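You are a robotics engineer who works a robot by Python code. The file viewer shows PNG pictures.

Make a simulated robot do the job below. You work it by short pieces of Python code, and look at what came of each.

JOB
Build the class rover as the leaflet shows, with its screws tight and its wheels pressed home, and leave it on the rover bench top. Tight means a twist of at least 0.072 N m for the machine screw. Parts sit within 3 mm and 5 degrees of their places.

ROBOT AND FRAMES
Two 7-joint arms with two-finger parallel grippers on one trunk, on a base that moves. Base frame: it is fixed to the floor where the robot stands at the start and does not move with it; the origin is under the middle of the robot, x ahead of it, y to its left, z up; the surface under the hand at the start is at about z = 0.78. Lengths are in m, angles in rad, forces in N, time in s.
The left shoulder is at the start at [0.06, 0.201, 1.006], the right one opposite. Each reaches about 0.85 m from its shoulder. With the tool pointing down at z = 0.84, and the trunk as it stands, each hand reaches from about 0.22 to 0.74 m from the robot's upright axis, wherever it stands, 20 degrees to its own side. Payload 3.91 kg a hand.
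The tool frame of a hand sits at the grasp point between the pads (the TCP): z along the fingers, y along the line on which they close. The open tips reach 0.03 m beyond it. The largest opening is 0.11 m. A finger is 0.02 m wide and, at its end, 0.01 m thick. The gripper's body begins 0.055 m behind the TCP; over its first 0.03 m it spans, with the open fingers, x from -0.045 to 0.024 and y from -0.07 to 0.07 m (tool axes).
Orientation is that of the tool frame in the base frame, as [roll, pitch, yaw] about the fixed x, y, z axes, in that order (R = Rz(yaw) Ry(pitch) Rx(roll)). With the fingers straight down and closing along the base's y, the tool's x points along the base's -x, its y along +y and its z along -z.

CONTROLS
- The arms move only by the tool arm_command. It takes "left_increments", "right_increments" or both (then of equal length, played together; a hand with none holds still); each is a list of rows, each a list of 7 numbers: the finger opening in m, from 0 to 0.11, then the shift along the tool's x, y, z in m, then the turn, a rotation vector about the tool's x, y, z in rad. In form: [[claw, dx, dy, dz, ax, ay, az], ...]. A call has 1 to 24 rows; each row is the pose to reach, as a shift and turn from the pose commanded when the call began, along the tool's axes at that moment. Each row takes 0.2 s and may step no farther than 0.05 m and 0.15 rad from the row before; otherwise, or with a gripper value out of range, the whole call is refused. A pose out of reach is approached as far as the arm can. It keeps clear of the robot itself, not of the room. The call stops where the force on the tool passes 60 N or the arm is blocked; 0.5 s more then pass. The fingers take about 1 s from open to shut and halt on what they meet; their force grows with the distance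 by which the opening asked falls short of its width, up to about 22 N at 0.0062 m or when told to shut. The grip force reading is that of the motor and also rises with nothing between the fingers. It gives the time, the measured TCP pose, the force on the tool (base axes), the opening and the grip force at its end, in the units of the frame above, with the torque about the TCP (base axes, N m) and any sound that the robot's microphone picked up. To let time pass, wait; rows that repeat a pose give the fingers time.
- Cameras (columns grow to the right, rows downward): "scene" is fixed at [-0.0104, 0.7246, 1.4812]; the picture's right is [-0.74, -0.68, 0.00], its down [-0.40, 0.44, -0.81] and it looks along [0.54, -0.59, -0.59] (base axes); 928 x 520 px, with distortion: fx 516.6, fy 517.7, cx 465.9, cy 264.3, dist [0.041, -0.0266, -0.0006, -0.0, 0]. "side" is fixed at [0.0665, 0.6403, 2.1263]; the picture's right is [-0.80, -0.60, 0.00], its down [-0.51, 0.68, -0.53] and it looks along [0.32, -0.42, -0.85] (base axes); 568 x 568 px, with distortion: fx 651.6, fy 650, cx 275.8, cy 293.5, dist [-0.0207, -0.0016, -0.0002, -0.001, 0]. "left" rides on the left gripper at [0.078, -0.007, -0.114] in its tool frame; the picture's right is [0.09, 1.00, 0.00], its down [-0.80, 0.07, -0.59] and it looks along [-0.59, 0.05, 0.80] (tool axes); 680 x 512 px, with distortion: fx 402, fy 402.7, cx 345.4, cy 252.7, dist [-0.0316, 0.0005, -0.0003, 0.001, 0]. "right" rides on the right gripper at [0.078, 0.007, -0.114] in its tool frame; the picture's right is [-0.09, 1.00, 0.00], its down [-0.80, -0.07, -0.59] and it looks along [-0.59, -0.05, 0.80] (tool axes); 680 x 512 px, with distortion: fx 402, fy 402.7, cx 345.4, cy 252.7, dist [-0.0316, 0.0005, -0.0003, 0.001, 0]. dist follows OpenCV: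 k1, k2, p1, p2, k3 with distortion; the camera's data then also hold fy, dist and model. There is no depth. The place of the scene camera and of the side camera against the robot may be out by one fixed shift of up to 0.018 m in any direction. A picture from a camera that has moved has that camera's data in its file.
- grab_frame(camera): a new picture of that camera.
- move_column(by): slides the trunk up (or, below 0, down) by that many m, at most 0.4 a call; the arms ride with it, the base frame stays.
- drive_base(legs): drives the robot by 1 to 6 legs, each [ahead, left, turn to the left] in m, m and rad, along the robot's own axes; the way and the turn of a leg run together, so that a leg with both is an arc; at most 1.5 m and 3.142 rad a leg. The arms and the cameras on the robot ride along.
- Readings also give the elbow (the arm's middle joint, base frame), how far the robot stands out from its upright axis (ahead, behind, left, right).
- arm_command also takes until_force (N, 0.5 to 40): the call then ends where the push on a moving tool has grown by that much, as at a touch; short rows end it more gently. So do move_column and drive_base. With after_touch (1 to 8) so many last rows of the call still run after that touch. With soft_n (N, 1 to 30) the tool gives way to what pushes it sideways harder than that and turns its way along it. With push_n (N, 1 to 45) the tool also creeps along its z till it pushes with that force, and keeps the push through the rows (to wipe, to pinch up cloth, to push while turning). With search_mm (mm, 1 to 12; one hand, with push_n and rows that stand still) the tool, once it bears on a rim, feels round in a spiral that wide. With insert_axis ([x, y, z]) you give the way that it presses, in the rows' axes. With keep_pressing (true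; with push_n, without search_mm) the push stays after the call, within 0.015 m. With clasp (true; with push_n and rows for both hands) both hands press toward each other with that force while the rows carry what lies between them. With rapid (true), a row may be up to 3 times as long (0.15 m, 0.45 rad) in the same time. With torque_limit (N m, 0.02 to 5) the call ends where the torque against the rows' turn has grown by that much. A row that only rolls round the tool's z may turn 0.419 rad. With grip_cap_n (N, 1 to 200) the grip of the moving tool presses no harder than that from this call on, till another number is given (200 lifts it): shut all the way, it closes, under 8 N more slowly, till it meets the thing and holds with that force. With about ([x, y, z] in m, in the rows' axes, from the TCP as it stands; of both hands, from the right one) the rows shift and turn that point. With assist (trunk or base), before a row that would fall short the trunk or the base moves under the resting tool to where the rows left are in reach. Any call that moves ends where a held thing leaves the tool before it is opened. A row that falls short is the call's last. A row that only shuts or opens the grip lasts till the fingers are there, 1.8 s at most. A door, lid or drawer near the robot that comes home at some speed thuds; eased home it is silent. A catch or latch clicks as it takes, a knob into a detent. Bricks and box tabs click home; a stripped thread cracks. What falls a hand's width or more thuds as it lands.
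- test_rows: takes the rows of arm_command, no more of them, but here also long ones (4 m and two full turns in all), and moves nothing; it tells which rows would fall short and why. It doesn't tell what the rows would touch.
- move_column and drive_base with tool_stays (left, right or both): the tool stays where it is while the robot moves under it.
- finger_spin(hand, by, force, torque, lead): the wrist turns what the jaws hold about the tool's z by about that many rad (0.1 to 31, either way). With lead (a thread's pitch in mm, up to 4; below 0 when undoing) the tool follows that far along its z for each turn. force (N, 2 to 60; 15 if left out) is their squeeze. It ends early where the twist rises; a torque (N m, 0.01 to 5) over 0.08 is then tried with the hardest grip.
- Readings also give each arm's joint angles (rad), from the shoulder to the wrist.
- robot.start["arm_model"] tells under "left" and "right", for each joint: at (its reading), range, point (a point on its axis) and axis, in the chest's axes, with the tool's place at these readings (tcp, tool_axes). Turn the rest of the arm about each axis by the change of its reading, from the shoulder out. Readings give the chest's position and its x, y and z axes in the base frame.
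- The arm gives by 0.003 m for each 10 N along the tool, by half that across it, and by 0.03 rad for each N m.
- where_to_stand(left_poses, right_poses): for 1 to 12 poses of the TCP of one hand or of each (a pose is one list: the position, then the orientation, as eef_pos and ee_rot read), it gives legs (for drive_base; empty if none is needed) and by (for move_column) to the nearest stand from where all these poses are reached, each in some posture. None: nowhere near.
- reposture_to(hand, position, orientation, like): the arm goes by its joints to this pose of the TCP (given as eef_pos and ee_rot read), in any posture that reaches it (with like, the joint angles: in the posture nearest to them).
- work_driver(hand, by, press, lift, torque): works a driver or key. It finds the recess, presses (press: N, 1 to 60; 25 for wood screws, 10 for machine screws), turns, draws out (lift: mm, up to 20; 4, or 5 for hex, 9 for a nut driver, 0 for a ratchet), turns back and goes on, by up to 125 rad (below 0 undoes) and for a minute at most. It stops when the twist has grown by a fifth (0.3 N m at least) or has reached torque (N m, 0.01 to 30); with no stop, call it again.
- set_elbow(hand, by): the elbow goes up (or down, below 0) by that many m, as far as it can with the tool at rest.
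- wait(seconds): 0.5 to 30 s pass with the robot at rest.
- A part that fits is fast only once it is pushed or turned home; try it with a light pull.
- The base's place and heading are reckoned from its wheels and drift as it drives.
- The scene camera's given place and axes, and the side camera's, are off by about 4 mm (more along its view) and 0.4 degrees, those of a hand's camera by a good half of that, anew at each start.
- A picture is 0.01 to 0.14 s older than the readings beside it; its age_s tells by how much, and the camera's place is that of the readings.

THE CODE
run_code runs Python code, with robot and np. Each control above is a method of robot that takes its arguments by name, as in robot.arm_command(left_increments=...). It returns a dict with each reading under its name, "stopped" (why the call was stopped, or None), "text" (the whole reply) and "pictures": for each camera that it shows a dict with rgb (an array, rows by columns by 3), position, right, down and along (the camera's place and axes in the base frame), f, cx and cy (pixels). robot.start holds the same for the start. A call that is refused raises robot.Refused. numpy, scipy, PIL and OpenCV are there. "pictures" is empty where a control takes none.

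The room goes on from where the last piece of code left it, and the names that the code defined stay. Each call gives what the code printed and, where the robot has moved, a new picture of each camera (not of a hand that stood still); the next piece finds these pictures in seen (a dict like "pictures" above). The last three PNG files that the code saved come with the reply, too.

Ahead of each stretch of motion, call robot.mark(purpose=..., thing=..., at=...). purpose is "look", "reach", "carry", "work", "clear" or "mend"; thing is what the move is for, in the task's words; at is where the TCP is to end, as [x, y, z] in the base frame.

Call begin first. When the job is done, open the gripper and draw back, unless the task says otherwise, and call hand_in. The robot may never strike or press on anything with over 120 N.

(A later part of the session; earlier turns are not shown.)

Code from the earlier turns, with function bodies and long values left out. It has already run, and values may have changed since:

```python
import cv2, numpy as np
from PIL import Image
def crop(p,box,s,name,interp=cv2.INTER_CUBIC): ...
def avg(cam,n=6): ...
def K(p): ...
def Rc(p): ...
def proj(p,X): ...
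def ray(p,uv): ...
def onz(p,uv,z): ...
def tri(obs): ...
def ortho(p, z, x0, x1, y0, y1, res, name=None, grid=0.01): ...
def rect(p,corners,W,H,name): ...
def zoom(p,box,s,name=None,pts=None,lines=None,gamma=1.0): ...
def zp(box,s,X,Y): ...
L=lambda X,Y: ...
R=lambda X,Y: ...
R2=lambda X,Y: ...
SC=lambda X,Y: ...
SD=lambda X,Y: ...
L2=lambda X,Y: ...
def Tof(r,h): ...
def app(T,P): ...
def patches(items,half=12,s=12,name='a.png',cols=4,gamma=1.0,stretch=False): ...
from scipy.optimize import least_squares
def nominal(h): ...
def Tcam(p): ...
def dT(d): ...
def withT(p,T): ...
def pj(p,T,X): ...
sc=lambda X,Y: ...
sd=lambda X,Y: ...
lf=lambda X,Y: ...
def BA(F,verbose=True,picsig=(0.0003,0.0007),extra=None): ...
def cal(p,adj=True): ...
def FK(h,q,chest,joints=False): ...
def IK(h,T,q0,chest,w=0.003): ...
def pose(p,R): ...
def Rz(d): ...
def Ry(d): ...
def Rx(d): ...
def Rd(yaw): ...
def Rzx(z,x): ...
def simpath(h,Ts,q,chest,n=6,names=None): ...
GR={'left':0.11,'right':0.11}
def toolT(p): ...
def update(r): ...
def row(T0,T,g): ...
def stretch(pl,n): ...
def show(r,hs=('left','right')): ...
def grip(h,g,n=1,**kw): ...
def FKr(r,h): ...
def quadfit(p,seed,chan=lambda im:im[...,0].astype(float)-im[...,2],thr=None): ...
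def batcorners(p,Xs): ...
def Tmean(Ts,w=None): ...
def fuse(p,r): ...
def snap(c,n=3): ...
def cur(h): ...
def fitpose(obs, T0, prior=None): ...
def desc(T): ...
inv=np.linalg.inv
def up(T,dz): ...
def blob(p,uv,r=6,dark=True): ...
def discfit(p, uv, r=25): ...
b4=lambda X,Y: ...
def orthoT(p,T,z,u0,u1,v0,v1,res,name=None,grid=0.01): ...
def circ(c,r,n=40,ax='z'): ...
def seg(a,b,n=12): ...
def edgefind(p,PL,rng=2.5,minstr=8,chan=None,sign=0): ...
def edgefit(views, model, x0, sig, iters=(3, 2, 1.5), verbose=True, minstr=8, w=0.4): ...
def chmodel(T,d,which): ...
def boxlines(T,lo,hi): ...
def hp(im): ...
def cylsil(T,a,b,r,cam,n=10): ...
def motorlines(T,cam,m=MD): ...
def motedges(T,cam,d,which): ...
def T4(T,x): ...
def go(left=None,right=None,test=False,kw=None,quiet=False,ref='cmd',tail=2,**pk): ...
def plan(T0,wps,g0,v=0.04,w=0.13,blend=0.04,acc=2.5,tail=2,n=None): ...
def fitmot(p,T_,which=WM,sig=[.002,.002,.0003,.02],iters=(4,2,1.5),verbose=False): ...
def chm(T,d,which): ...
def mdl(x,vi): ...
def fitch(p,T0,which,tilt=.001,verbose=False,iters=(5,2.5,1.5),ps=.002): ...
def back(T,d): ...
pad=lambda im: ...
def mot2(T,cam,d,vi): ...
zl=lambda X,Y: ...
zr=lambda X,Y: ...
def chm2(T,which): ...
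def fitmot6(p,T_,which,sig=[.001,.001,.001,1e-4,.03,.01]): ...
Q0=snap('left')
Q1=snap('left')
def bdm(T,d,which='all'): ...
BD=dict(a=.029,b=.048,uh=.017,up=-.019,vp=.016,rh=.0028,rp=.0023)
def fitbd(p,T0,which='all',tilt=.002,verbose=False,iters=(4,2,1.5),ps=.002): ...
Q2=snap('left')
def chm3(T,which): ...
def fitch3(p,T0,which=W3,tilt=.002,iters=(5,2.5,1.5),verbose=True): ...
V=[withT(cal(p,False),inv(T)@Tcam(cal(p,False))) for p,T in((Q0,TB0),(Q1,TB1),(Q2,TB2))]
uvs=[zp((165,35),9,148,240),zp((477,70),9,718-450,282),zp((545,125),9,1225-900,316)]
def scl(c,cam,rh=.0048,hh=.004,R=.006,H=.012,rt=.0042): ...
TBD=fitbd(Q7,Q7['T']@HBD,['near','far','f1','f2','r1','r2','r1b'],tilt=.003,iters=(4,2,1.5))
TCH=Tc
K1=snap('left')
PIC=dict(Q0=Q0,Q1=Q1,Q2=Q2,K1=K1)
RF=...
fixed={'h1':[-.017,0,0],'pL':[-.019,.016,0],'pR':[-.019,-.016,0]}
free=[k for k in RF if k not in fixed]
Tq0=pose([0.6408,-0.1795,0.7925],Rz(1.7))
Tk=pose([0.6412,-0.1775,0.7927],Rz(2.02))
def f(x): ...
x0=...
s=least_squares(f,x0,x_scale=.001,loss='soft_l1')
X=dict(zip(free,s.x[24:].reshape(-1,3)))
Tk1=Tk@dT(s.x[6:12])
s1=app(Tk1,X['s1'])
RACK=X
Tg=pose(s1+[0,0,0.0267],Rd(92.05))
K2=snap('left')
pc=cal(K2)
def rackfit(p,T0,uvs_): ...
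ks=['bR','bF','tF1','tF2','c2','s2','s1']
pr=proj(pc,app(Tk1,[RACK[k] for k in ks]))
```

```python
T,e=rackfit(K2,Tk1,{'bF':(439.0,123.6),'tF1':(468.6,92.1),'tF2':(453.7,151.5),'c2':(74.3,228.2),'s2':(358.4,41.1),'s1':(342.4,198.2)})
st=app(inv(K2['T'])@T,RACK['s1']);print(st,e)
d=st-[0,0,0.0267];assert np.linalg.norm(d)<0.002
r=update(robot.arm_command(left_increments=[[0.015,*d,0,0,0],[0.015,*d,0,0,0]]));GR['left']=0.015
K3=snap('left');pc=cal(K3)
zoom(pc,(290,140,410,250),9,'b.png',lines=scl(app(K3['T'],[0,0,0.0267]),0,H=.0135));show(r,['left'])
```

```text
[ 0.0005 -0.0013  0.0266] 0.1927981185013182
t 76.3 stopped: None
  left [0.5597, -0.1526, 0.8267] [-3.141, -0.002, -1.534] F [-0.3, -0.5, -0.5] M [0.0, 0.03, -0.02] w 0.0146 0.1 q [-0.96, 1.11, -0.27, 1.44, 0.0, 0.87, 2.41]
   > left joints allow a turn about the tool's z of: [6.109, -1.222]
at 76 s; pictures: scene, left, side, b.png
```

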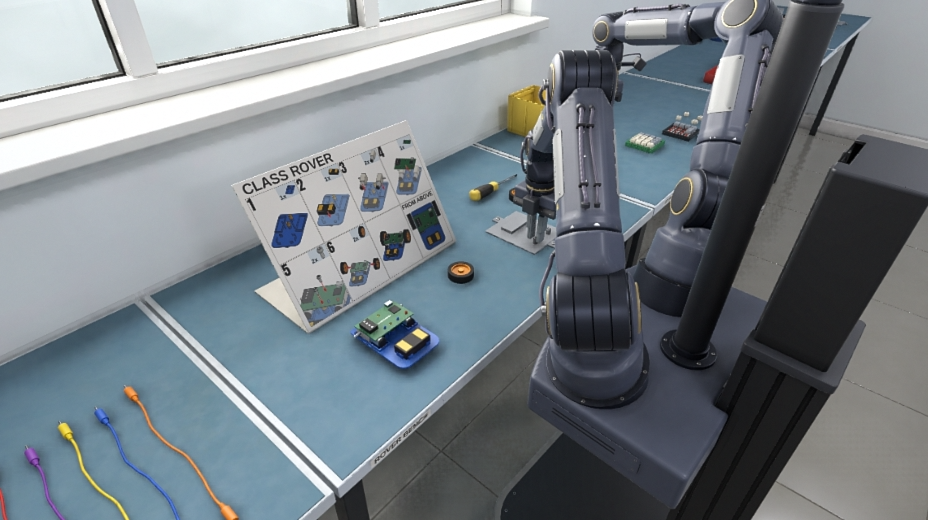

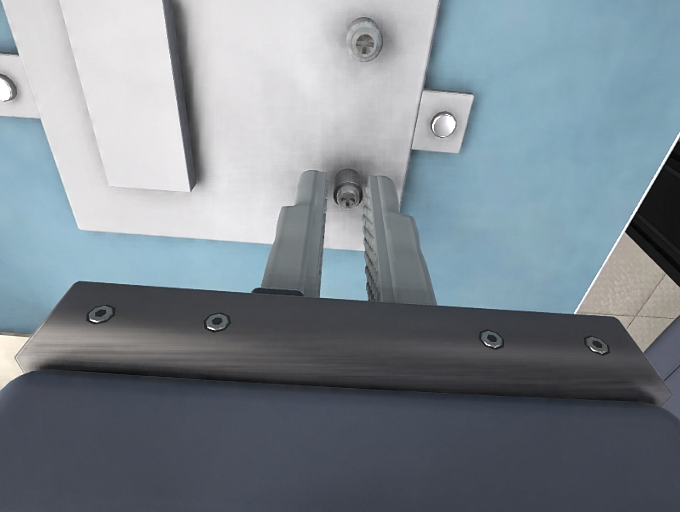

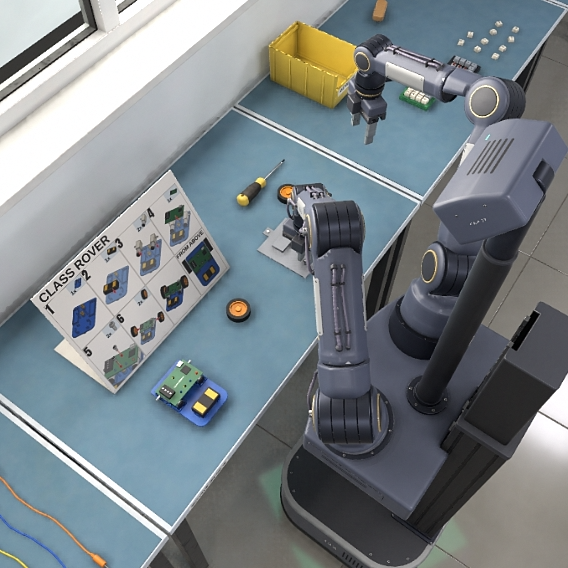

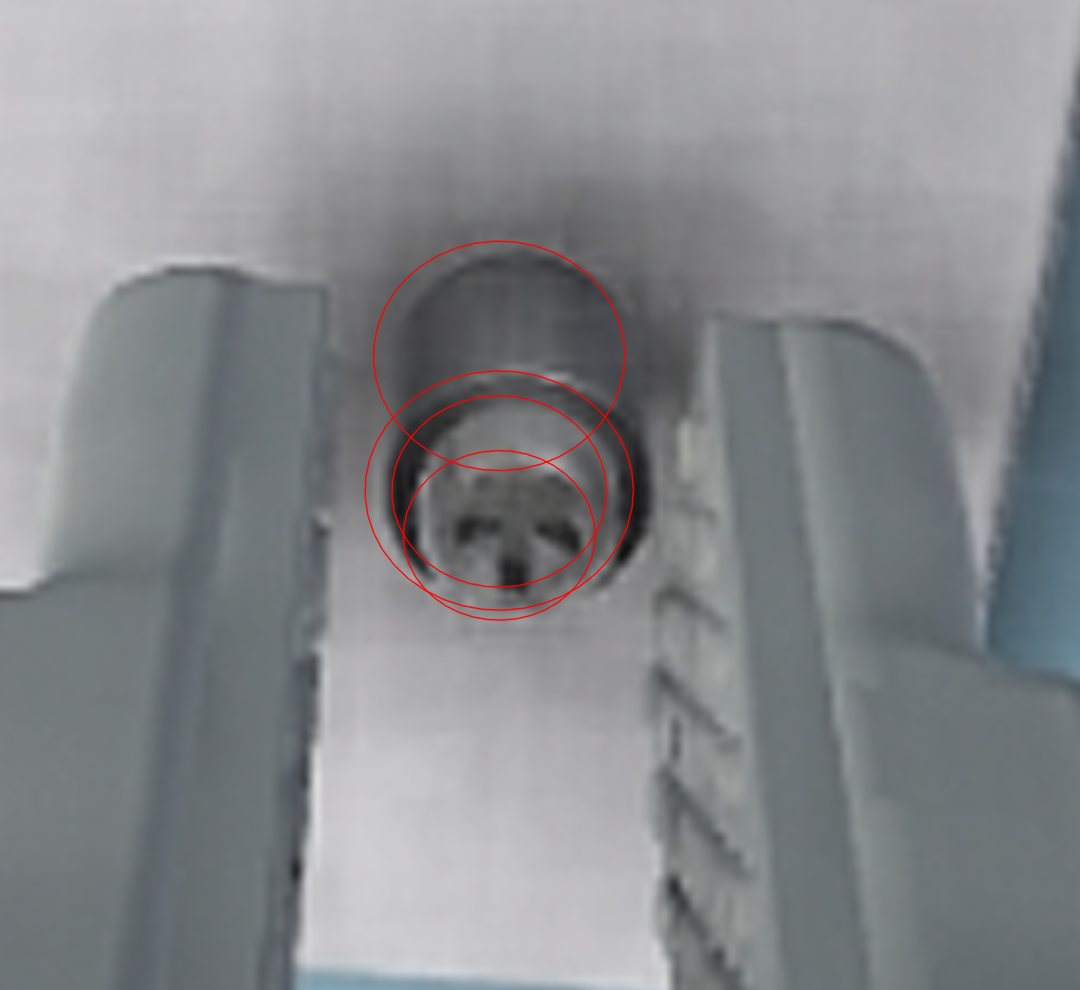

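```python
r=update(robot.arm_command(left_increments=[[0.0,0,0.0005,0,0,0,0],[0.0,0,0.0005,0,0,0,0]]));GR['left']=0;show(r,['left'])
K4=snap('left')
a=zoom(cal(K4),(310,150,390,240),9,lines=scl(app(K4['T'],[0,0,0.0267]),0,H=.0135)[:2])
if 0.0065<r['left_grip_width']<0.0102:
    T0=cur('left')
    robot.mark(purpose='carry',thing='first screw',at=(app(TBD,[.017,0,0])+[0,0,0.04]).tolist())
    r=go(left=[(up(T0,0.028),0)],v=0.012,tail=0.5)
K5=snap('left')
b=zoom(cal(K5),(310,150,390,240),9,lines=scl(app(K5['T'],[0,0,0.0267]),0,H=.0135)[:2])
Image.fromarray(np.hstack([a,b])).save('a.png')
```

```text
t 77.1 stopped: None
  left [0.5578, -0.1543, 0.8255] [-3.138, -0.005, -1.534] F [-0.1, -2.2, -0.3] M [-0.05, -0.05, 0.0] w 0.0117 21.8 q [-0.96, 1.1, -0.27, 1.44, 0.01, 0.86, 2.41]
   > left joints allow a turn about the tool's z of: [6.109, -1.222]
at 77 s; pictures: scene, side, a.png
```

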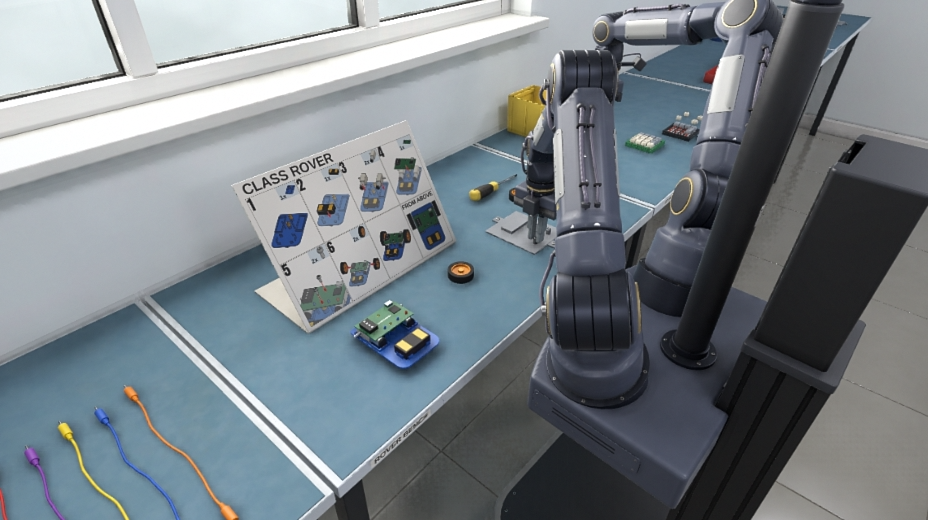

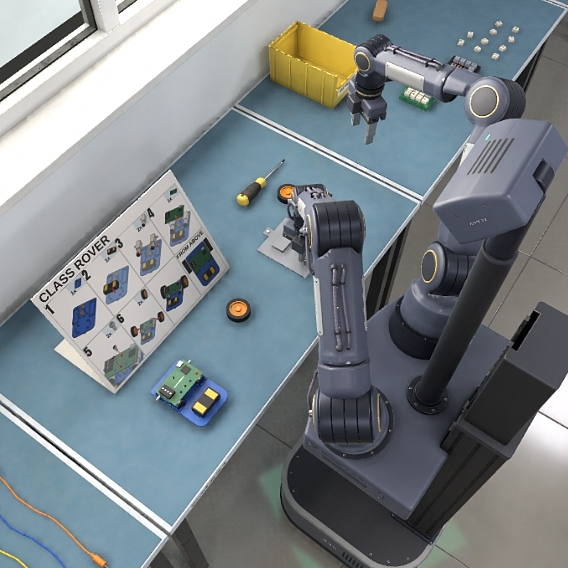

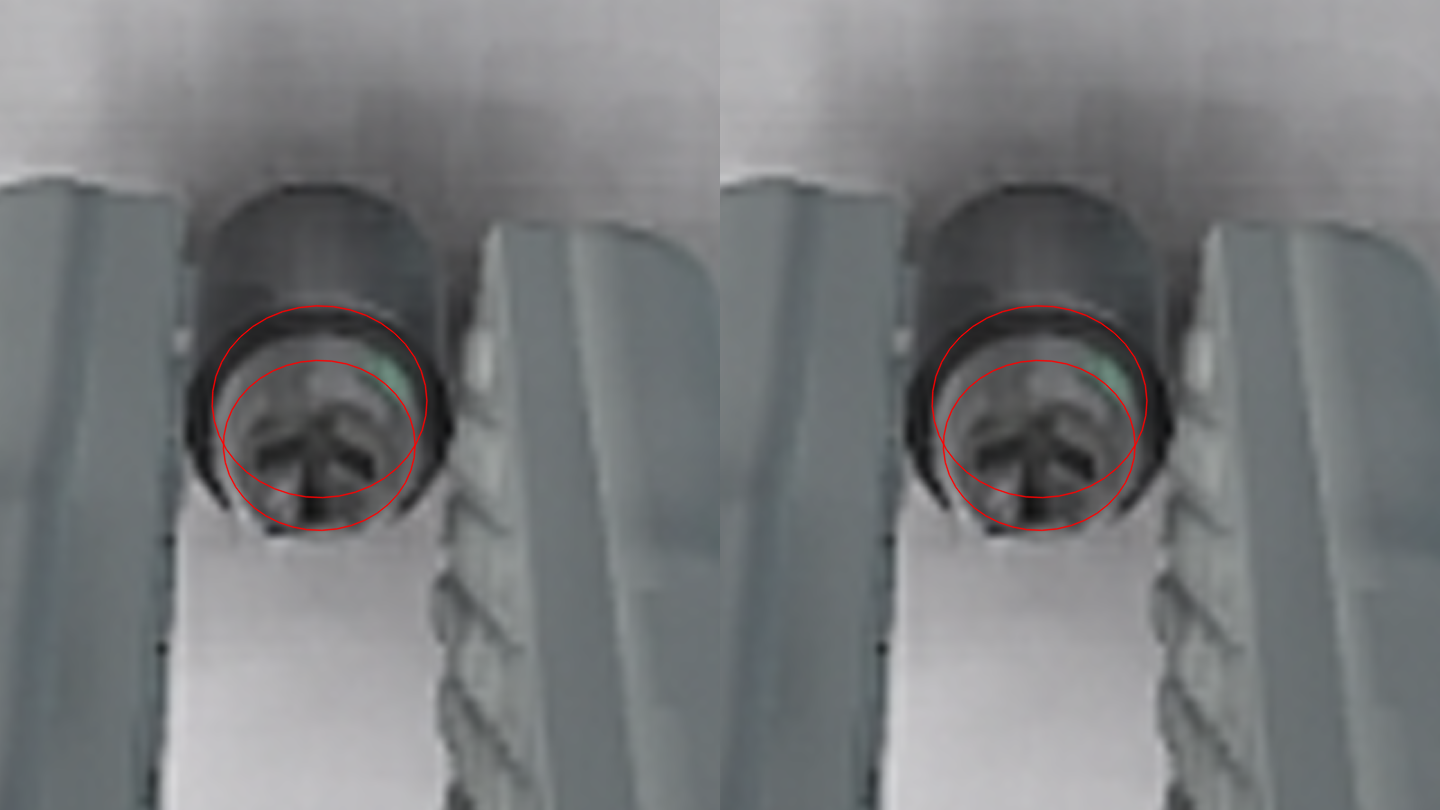

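```python
def track(p0,uv0,p1,guess,half=9,rng=7):
    g0=p0['rgb'].astype(np.float32).mean(2);g1=p1['rgb'].astype(np.float32).mean(2)
    t=cv2.getRectSubPix(g0,(2*half+1,)*2,tuple(map(float,uv0)));w=cv2.getRectSubPix(g1,(2*(half+rng)+1,)*2,tuple(map(float,guess)))
    m=cv2.matchTemplate(w,t,cv2.TM_CCOEFF_NORMED);y,x=np.unravel_index(m.argmax(),m.shape)
    pq=lambda a,b,c:0.5*(a-c)/(a-2*b+c)
    dx=pq(*m[y,x-1:x+2]) if 0<x<m.shape[1]-1 else 0;dy=pq(*m[y-1:y+2,x]) if 0<y<m.shape[0]-1 else 0
    return (guess[0]+x-rng+dx,guess[1]+y-rng+dy)
K2uv={'bF':(439.0,123.6),'tF1':(468.6,92.1),'tF2':(453.7,151.5),'c2':(74.3,228.2),'s2':(358.4,41.1)}
TK2=T
def rackauto(p,keys=None,T0=None,ref=None):
    T0=TK2 if T0 is None else T0;p0,uv0=ref or (K2,K2uv);keys=keys or list(uv0)
    g=proj(cal(p,False),app(T0,[RACK[k] for k in keys]))
    return rackfit(p,T0,{k:track(p0,uv0[k],p,gi,14 if k in('bF','s2') else 7) for k,gi in zip(keys,g)})
for p in(K2,K3,K4):
    T,e=rackauto(p);print(np.round(app(inv(p['T'])@T,RACK['s1'])*1000,2),round(e,2),desc(inv(T)@p['T']))
st=app(inv(K4['T'])@T,RACK['s1'])
```

```text
[ 0.54 -1.31 26.62] 0.17 [-83.35  28.46  32.93] [-179.92   -0.22  -89.87]
[-0.11  0.7  27.02] 0.16 [-81.29  27.78  33.34] [179.99  -0.13 -89.83]
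[-0.68 -0.21 26.1 ] 0.24 [-82.28  27.28  32.41] [-179.83   -0.31  -89.93]
at 77 s; pictures: none, as the robot has not moved
```

```python
robot.mark(purpose='mend',thing='first screw',at=up(cur('left'),0.001)[:3,3].tolist())
r=update(robot.arm_command(left_increments=[[0.015,0,0,0,0,0,0],[0.015,-0.0005,0,-0.0009,0,0,0]]));GR['left']=0.015
K6=snap('left');T,e=rackauto(K6);st=app(inv(K6['T'])@T,RACK['s1']);print(np.round(st*1000,2),e)
if 0.0267<st[2]<0.0277 and abs(st[1])<0.001:
    r=grip('left',0.0)
    K7=snap('left');T,e=rackauto(K7);st=app(inv(K7['T'])@T,RACK['s1']);print(np.round(st*1000,2),e)
    zoom(cal(K7),(310,150,390,240),9,'a.png',lines=scl(app(K7['T'],[0,0,0.027]),0,H=.0135)[:2])
```

```text
[ 0.3  -0.21 27.72] 0.230446362115988
at 78 s; pictures: scene, left, side
```

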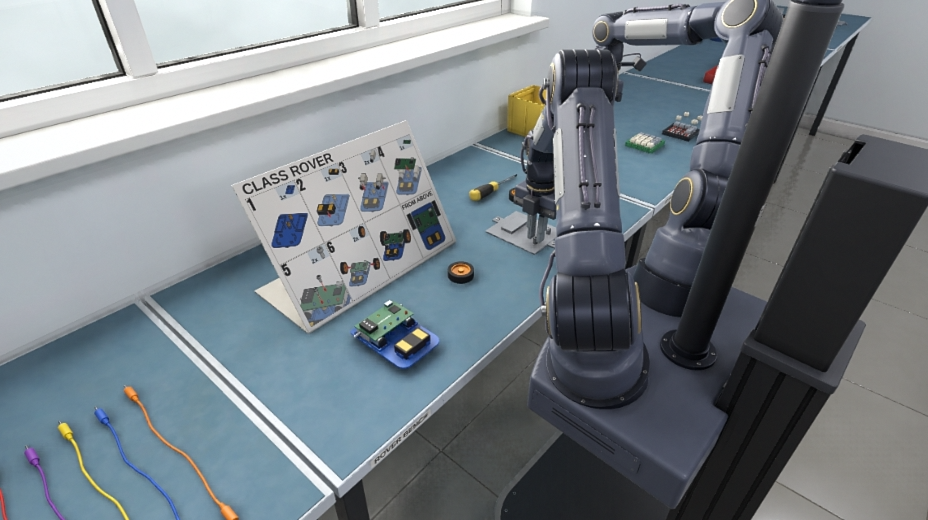

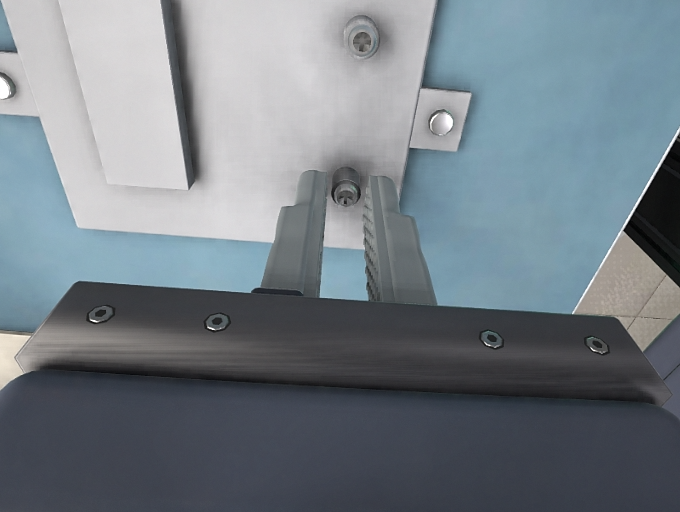

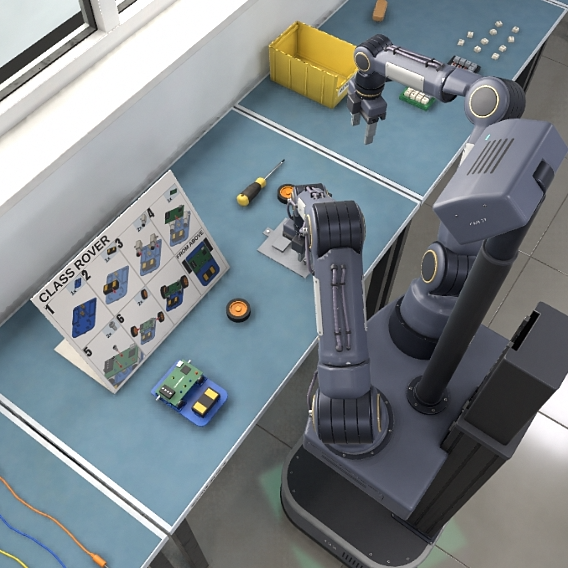

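```python
r=update(robot.arm_command(left_increments=[[0.0,0.0001,0,0.0003,0,0,0],[0.0,0.0001,0,0.0003,0,0,0]]));GR['left']=0;show(r,['left'])
K7=snap('left');T,e=rackauto(K7);st=app(inv(K7['T'])@T,RACK['s1']);print(np.round(st*1000,2),e)
zoom(cal(K7),(310,150,390,240),9,'a.png',lines=scl(app(K7['T'],[0,0,0.027]),0,H=.0135)[:2]);
```

```text
t 79.1 stopped: None
  left [0.5577, -0.1524, 0.8271] [-3.139, -0.004, -1.534] F [-0.4, -0.9, 1.8] M [-0.01, 0.01, 0.0] w 0.0079 21.7 q [-0.96, 1.1, -0.27, 1.44, 0.01, 0.87, 2.41]
   > left joints allow a turn about the tool's z of: [6.109, -1.222]
[ 0.16 -0.1  28.2 ] 0.20273303567838036
at 79 s; pictures: scene, left, side, a.png
```

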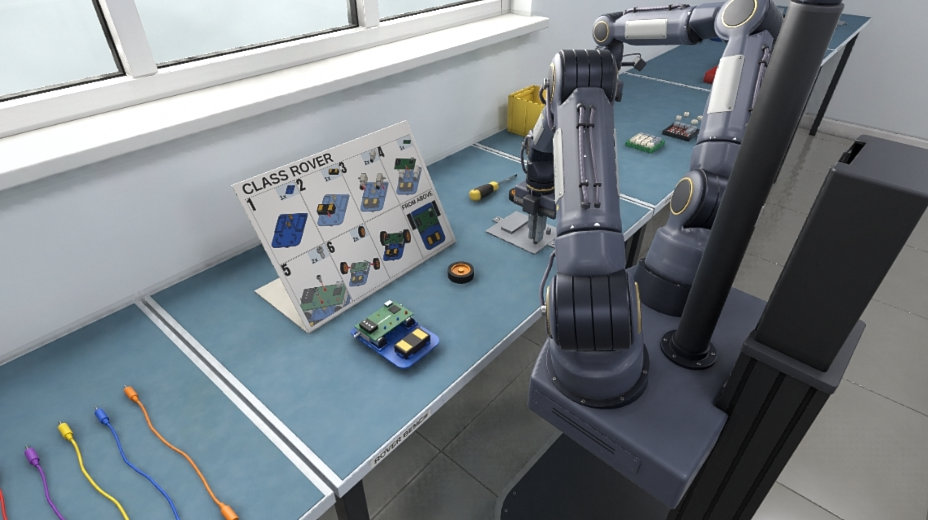

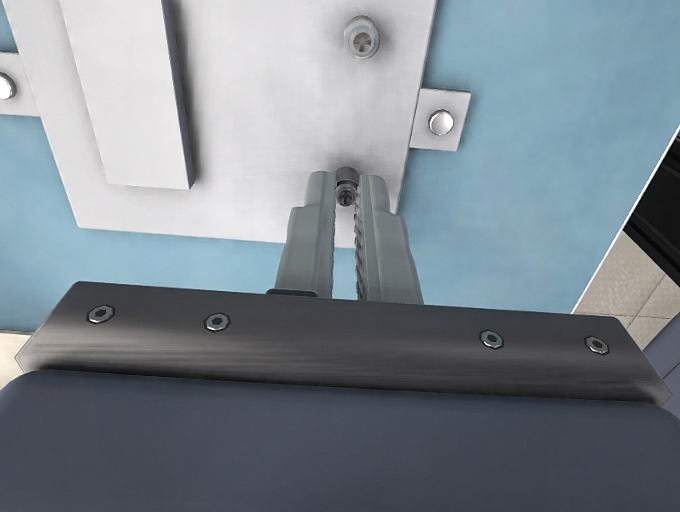

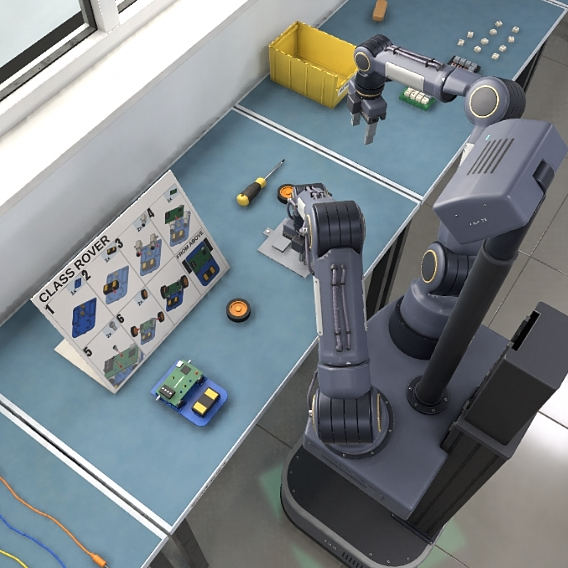

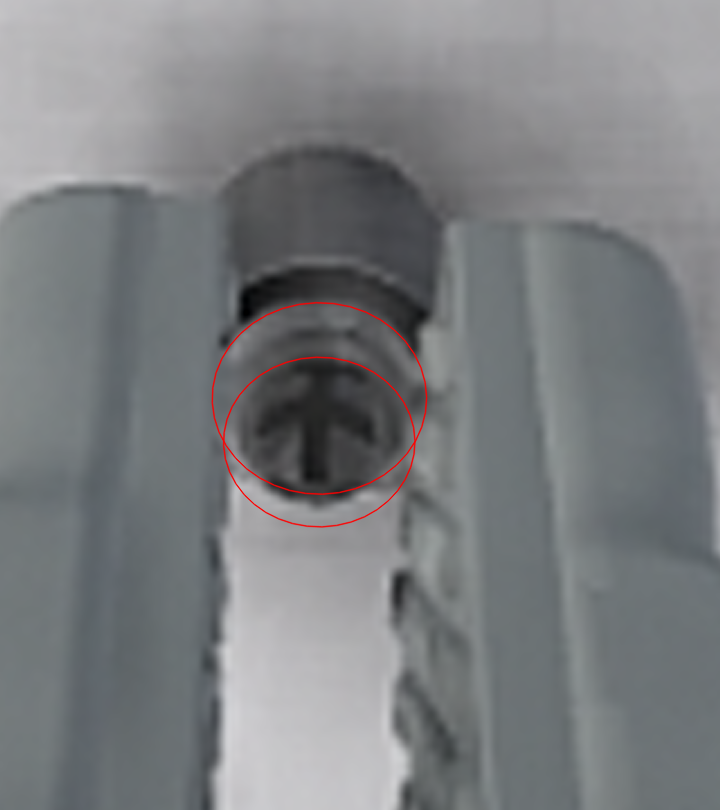

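```python
r=grip('left',0.011)
if r['left_grip_width']<0.0113:
    r=update(robot.arm_command(left_increments=[[0.011,0,0,0.0008,0,0,0],[0.011,0,0,0.0016,0,0,0],[0.011,0,0,0.002,0,0,0]]));show(r,['left'])
K8=snap('left');T,e=rackauto(K8);st=app(inv(K8['T'])@T,RACK['s1']);print(np.round(st*1000,2),e)
zoom(cal(K8),(310,150,390,240),9,'a.png',lines=scl(app(K8['T'],[0,0,0.0265]),0,H=.0135)[:2]);
```

```text
t 80.4 stopped: None
  left [0.5576, -0.1525, 0.8262] [-3.141, -0.004, -1.534] F [-0.1, -0.5, -0.4] M [-0.03, 0.01, 0.01] w 0.0122 9.1 q [-0.96, 1.1, -0.27, 1.44, 0.01, 0.87, 2.41]
   > left joints allow a turn about the tool's z of: [6.109, -1.222]
[ 0.06 -0.22 27.31] 0.22004168850282432
at 80 s; pictures: scene, left, side, a.png
```

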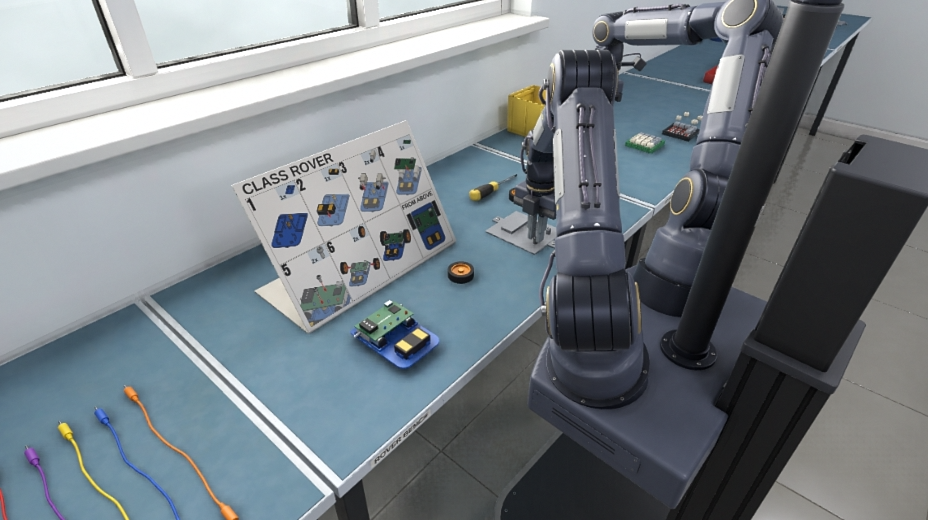

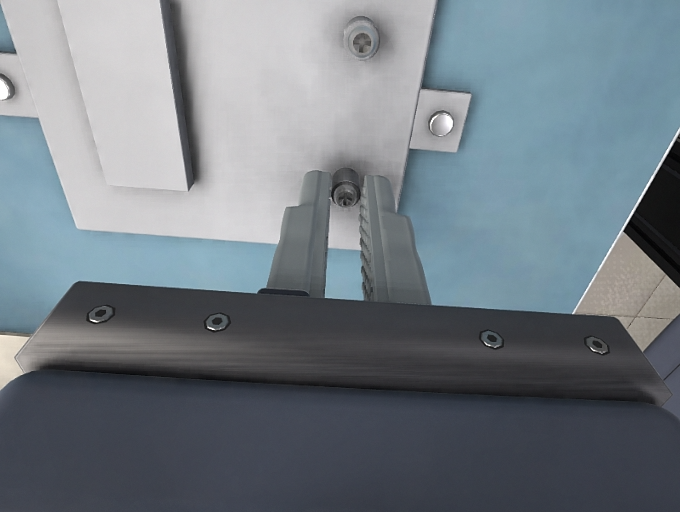

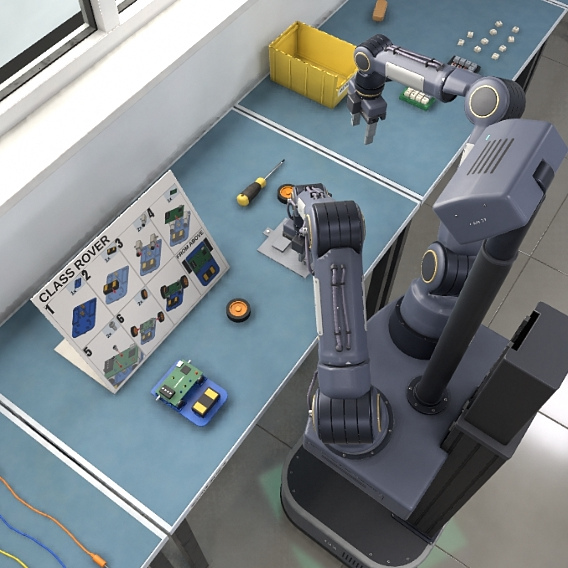

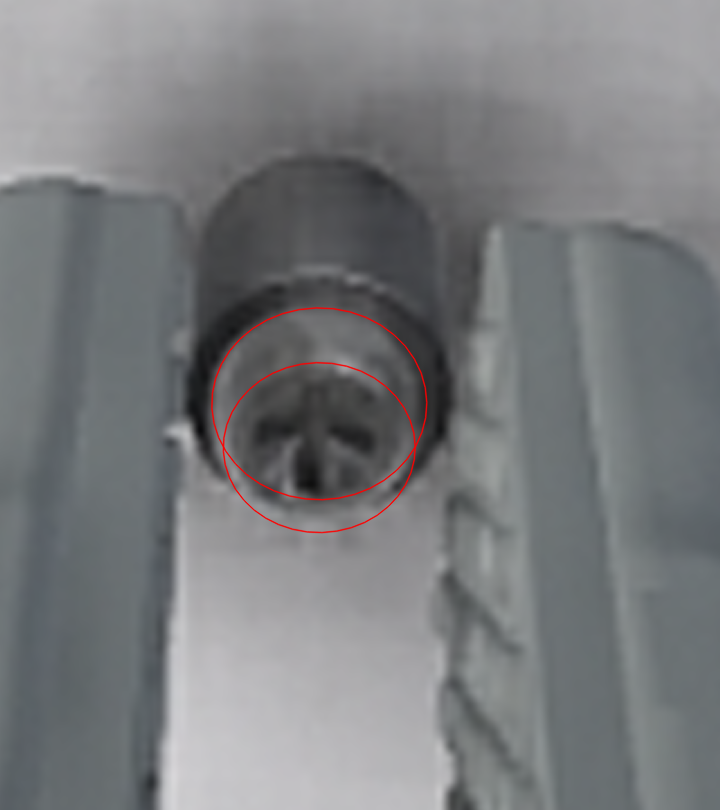

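```python
r=update(robot.arm_command(left_increments=[[0.015,0,0,-0.0002,0,0,0],[0.015,0,0,-0.0003,0,0,0]]))
r=grip('left',0.0)
K9=snap('left');T,e=rackauto(K9);st=app(inv(K9['T'])@T,RACK['s1']);print(np.round(st*1000,2),e)
a=zoom(cal(K9),(310,150,390,240),9)
if 0.0065<r['left_grip_width']<0.0102:
    T0=cur('left')
    robot.mark(purpose='carry',thing='first screw',at=(app(TBD,[.017,0,0])+[0,0,0.04]).tolist())
    r=go(left=[(up(T0,0.028),0)],v=0.01,tail=0.5)
K10=snap('left')
b=zoom(cal(K10),(310,150,390,240),9)
Image.fromarray(np.hstack([a,b])).save('a.png')
S12=snap('scene');zoom(S12,(515,205,560,255),16,'b.png');
```

```text
t 82.3 stopped: None
  left [0.5575, -0.1523, 0.8274] [-3.136, -0.007, -1.532] F [1.2, 0.5, 1.2] M [-0.03, -0.03, 0.01] w 0.008 22.0 q [-0.97, 1.1, -0.27, 1.45, 0.01, 0.86, 2.41]
   > left joints allow a turn about the tool's z of: [6.109, -1.222]
[-0.18 -0.63 28.29] 0.2415652268381746
t 83.9 stopped: None
  left [0.5577, -0.1528, 0.8558] [-3.139, -0.007, -1.535] F [0.6, -0.3, -0.2] M [-0.03, -0.02, 0.01] w 0.008 22.1 q [-0.98, 1.05, -0.28, 1.44, 0.0, 0.92, 2.41]
   > left joints allow a turn about the tool's z of: [6.109, -1.222]
  err mm [ 0.8  -1.42 -0.41] deg [-0.01  0.12 -0.06] fk [-1.54 -0.45  0.99]
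at 84 s; pictures: scene, left, side, a.png, b.png
```

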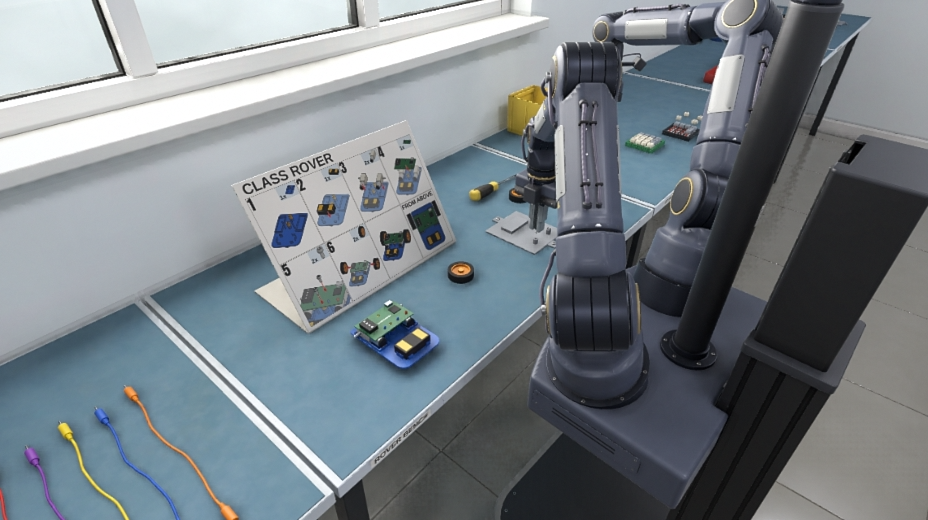

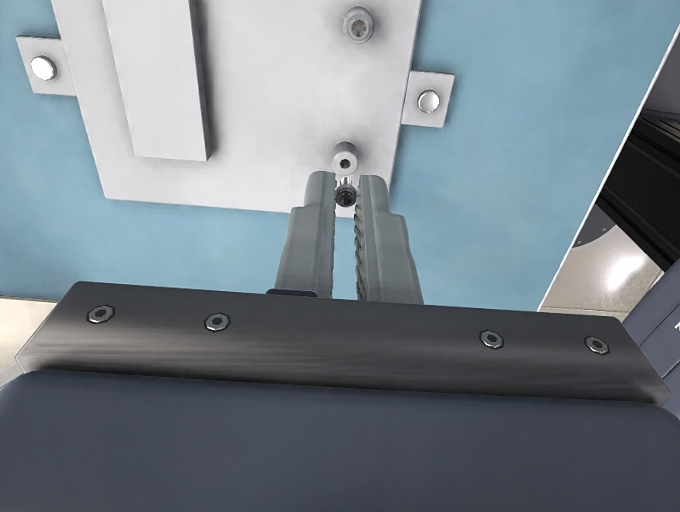

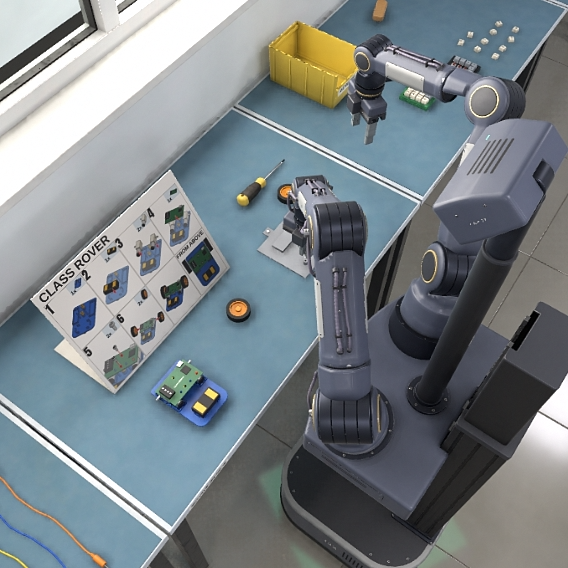

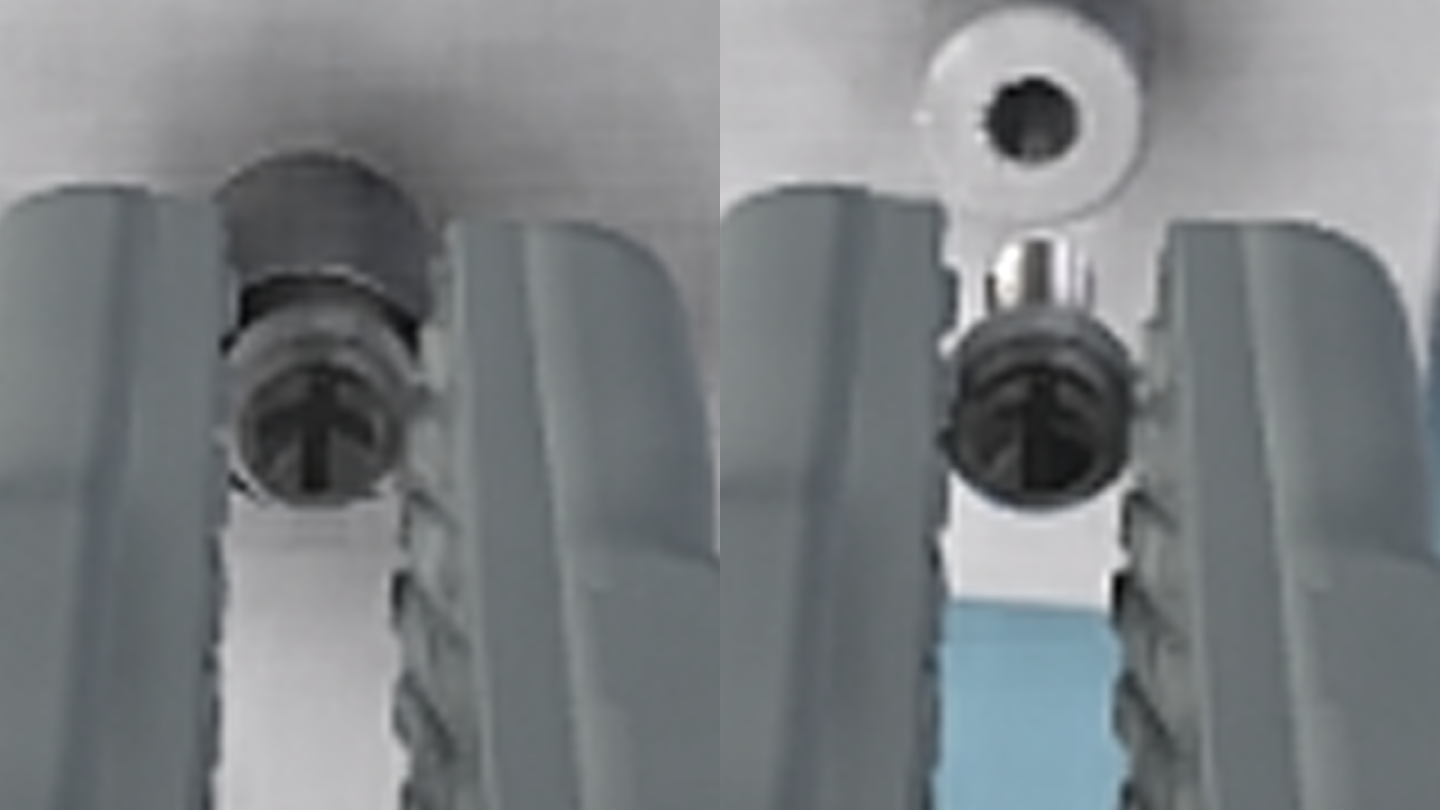

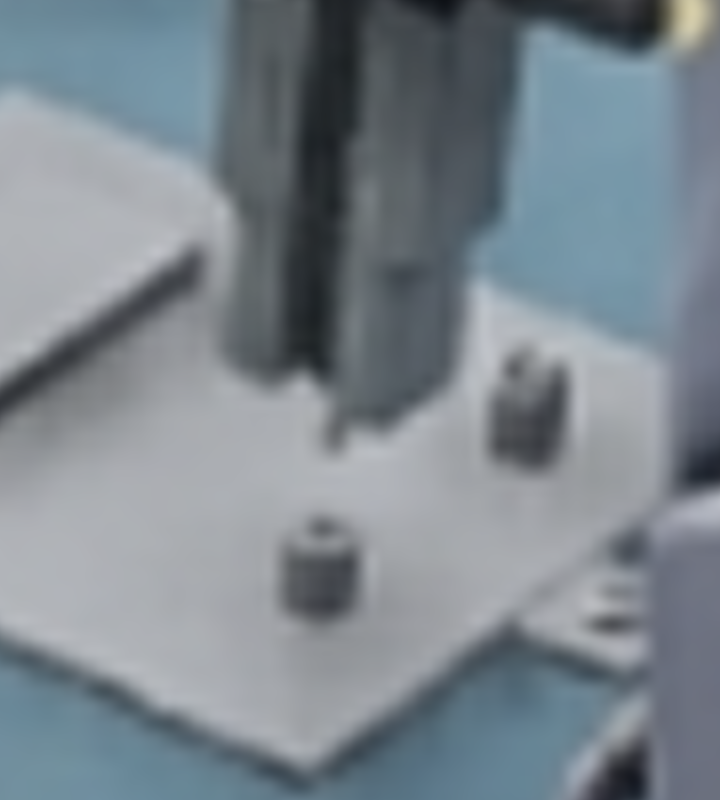

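```python
pc=cal(K10)
for L_ in(.008,.010,.012,.014): print(L_,(proj(pc,app(K10['T'],[[0.0021,0,0.0307+L_]]))-[310,150])*9)
print((proj(pc,app(K10['T'],[[0.0046,0,0.0307],[-0.004,0,0.0272],[0,0,0.0272]]))-[310,150])*9)
hole=app(TBD,[.017,0,0])
Tg=pose(hole+[0,0,0.0425+0.006],Rd(92));T0=cur('left')
r=go(left=[(up(T0,0.035),0),(up(Tg,0.03),0),(Tg,0)],blend=0.025,tail=2.5)
K11=snap('left');pc=cal(K11)
zoom(pc,(240,30,520,300),4,'a.png',lines=[m[0] for m in bdm(TBD,BD)]);
```

```text
0.008 [[322.9506 279.2089]]
0.01 [[322.9288 259.8641]]
0.012 [[322.9077 240.8887]]
0.014 [[322.8871 222.2724]]
[[328.2077 309.6801]
 [310.6684 519.7008]
 [318.7489 440.6259]]
t 87.6 stopped: None
  left [0.5968, 0.293, 0.8686] [3.137, 0.007, -1.535] F [0.4, -0.6, 0.4] M [-0.02, -0.01, -0.01] w 0.008 22.2 q [-0.23, 0.51, -0.5, 1.84, -0.16, 0.78, 1.5]
   > left joints allow a turn about the tool's z of: [5.061, -2.443]
  err mm [-0.94  0.89  1.54] deg [0.41 0.23 0.11] fk [-1.17  1.24  2.  ]
at 88 s; pictures: scene, left, side, a.png
```

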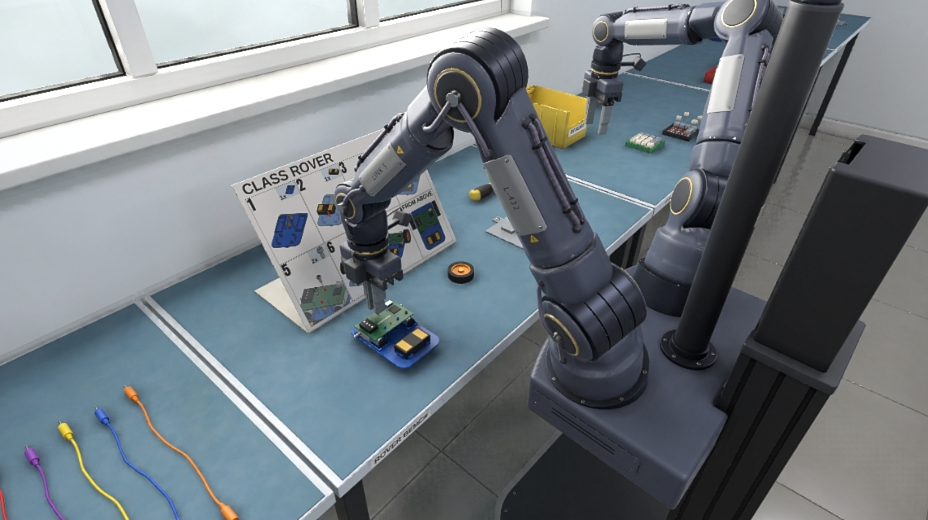

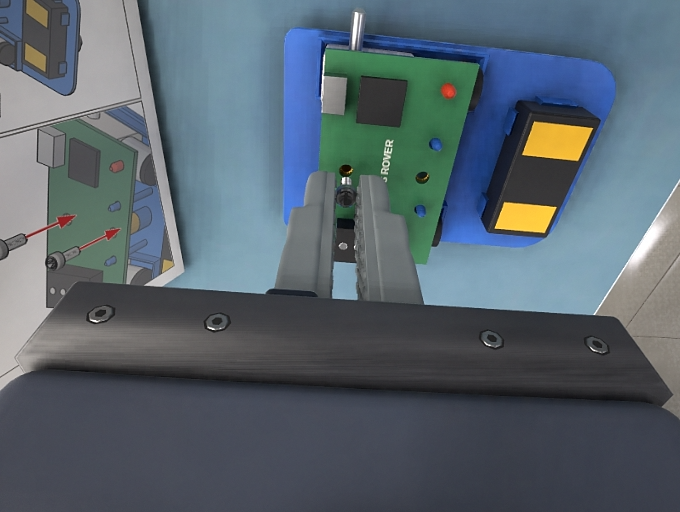

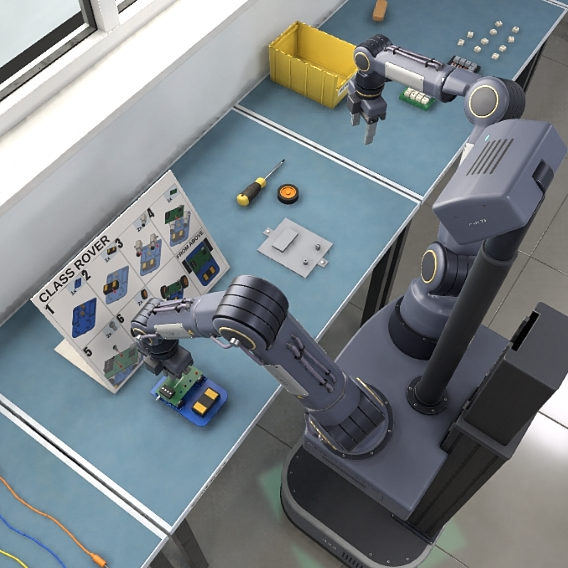

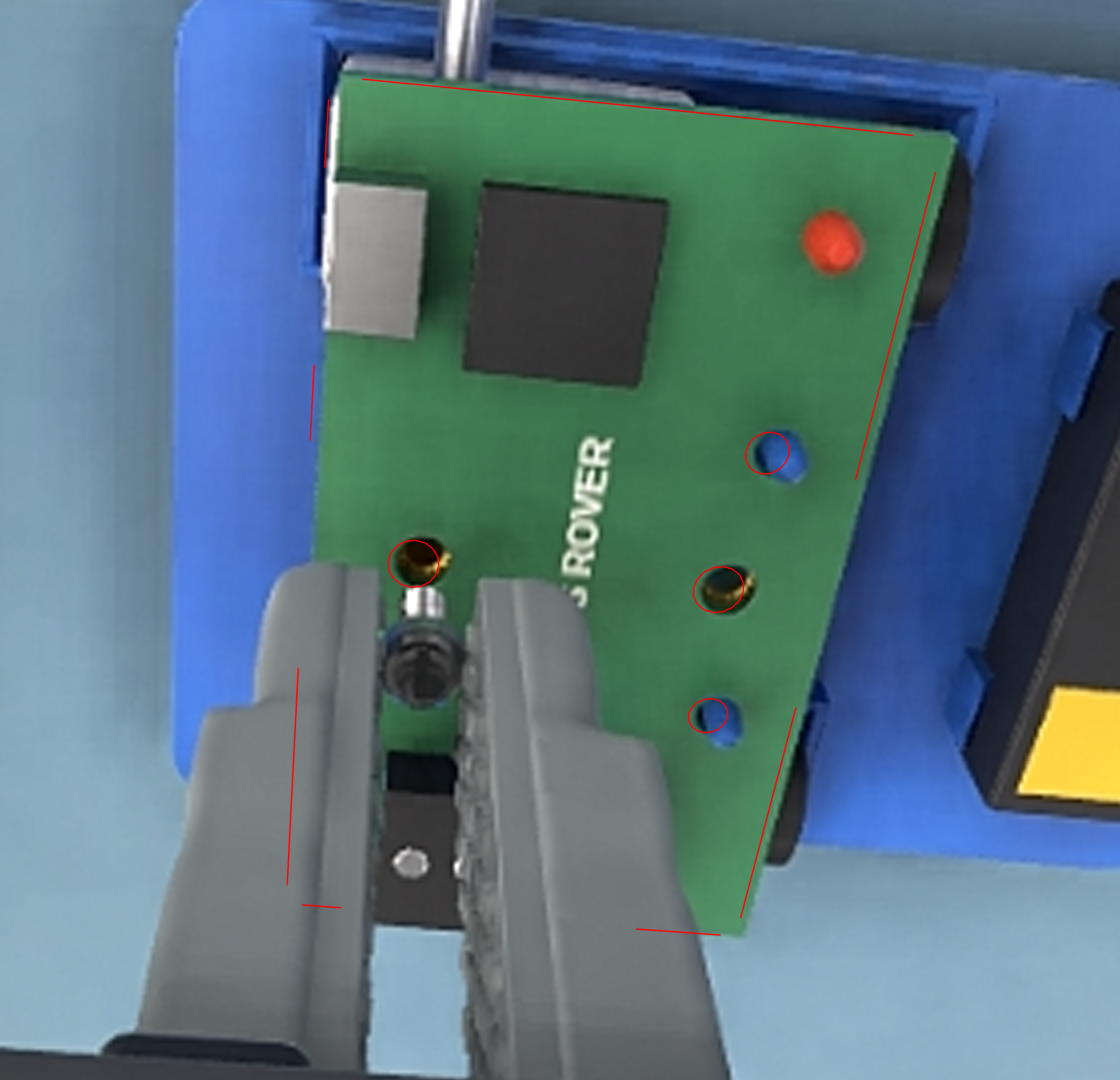

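```python
WD=['near','f1','f2','r1b','far','h1']
def bd_now(p,T0,which=WD,iters=(5,2.5,1.5)):
    Tb=fitbd(p,T0,which,tilt=.001,iters=iters,verbose=False)
    return Tb
Tb=bd_now(K11,pose(TBD[:3,3]+[-0.001,0,0],Rz(2.05)));Tc=fitch3(K11,TCH,verbose=False)
print(desc(Tb),desc(Tc),desc(inv(Tc)@Tb))
TIP=np.array([0,0,0.0427])
print('tip in board',app(inv(Tb)@K11['T'],TIP)*1000)
hole=app(Tb,[.017,0,0])
Tg=pose(hole+[0,0,0.0427+0.0012],Rd(92.05))
r=go(left=[(Tg,0)],v=0.004,tail=1.5)
K12=snap('left');pc=cal(K12)
Tb=bd_now(K12,Tb);print('tip in board',app(inv(Tb)@K12['T'],TIP)*1000)
zoom(pc,(310,150,390,220),12,'a.png',lines=[app(Tb,circ([.017,0,0],.0028)),app(K12['T'],circ(TIP,.0025))]);
```

```text
[579.64 291.46 819.7 ] [-0.01 -0.    2.02] [551.86 290.32 795.08] [0.02 0.66 2.03] [27.52  0.16 24.93] [-0.03 -0.66 -0.01]
tip in board [16.8716  1.8121  6.4055]
t 89.0 stopped: None
  left [0.5983, 0.2931, 0.8638] [-3.14, 0.001, -1.534] F [0.7, -0.3, 0.7] M [-0.02, -0.01, -0.03] w 0.008 21.9 q [-0.22, 0.52, -0.5, 1.85, -0.15, 0.76, 1.5]
   > left joints allow a turn about the tool's z of: [5.061, -2.443]
  err mm [ 1.22  0.58 -0.06] deg [ 0.03 -0.11  0.09] fk [-0.41  1.07  0.01]
tip in board [17.0839  0.5476  0.8269]
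at 89 s; pictures: scene, left, side, a.png
```

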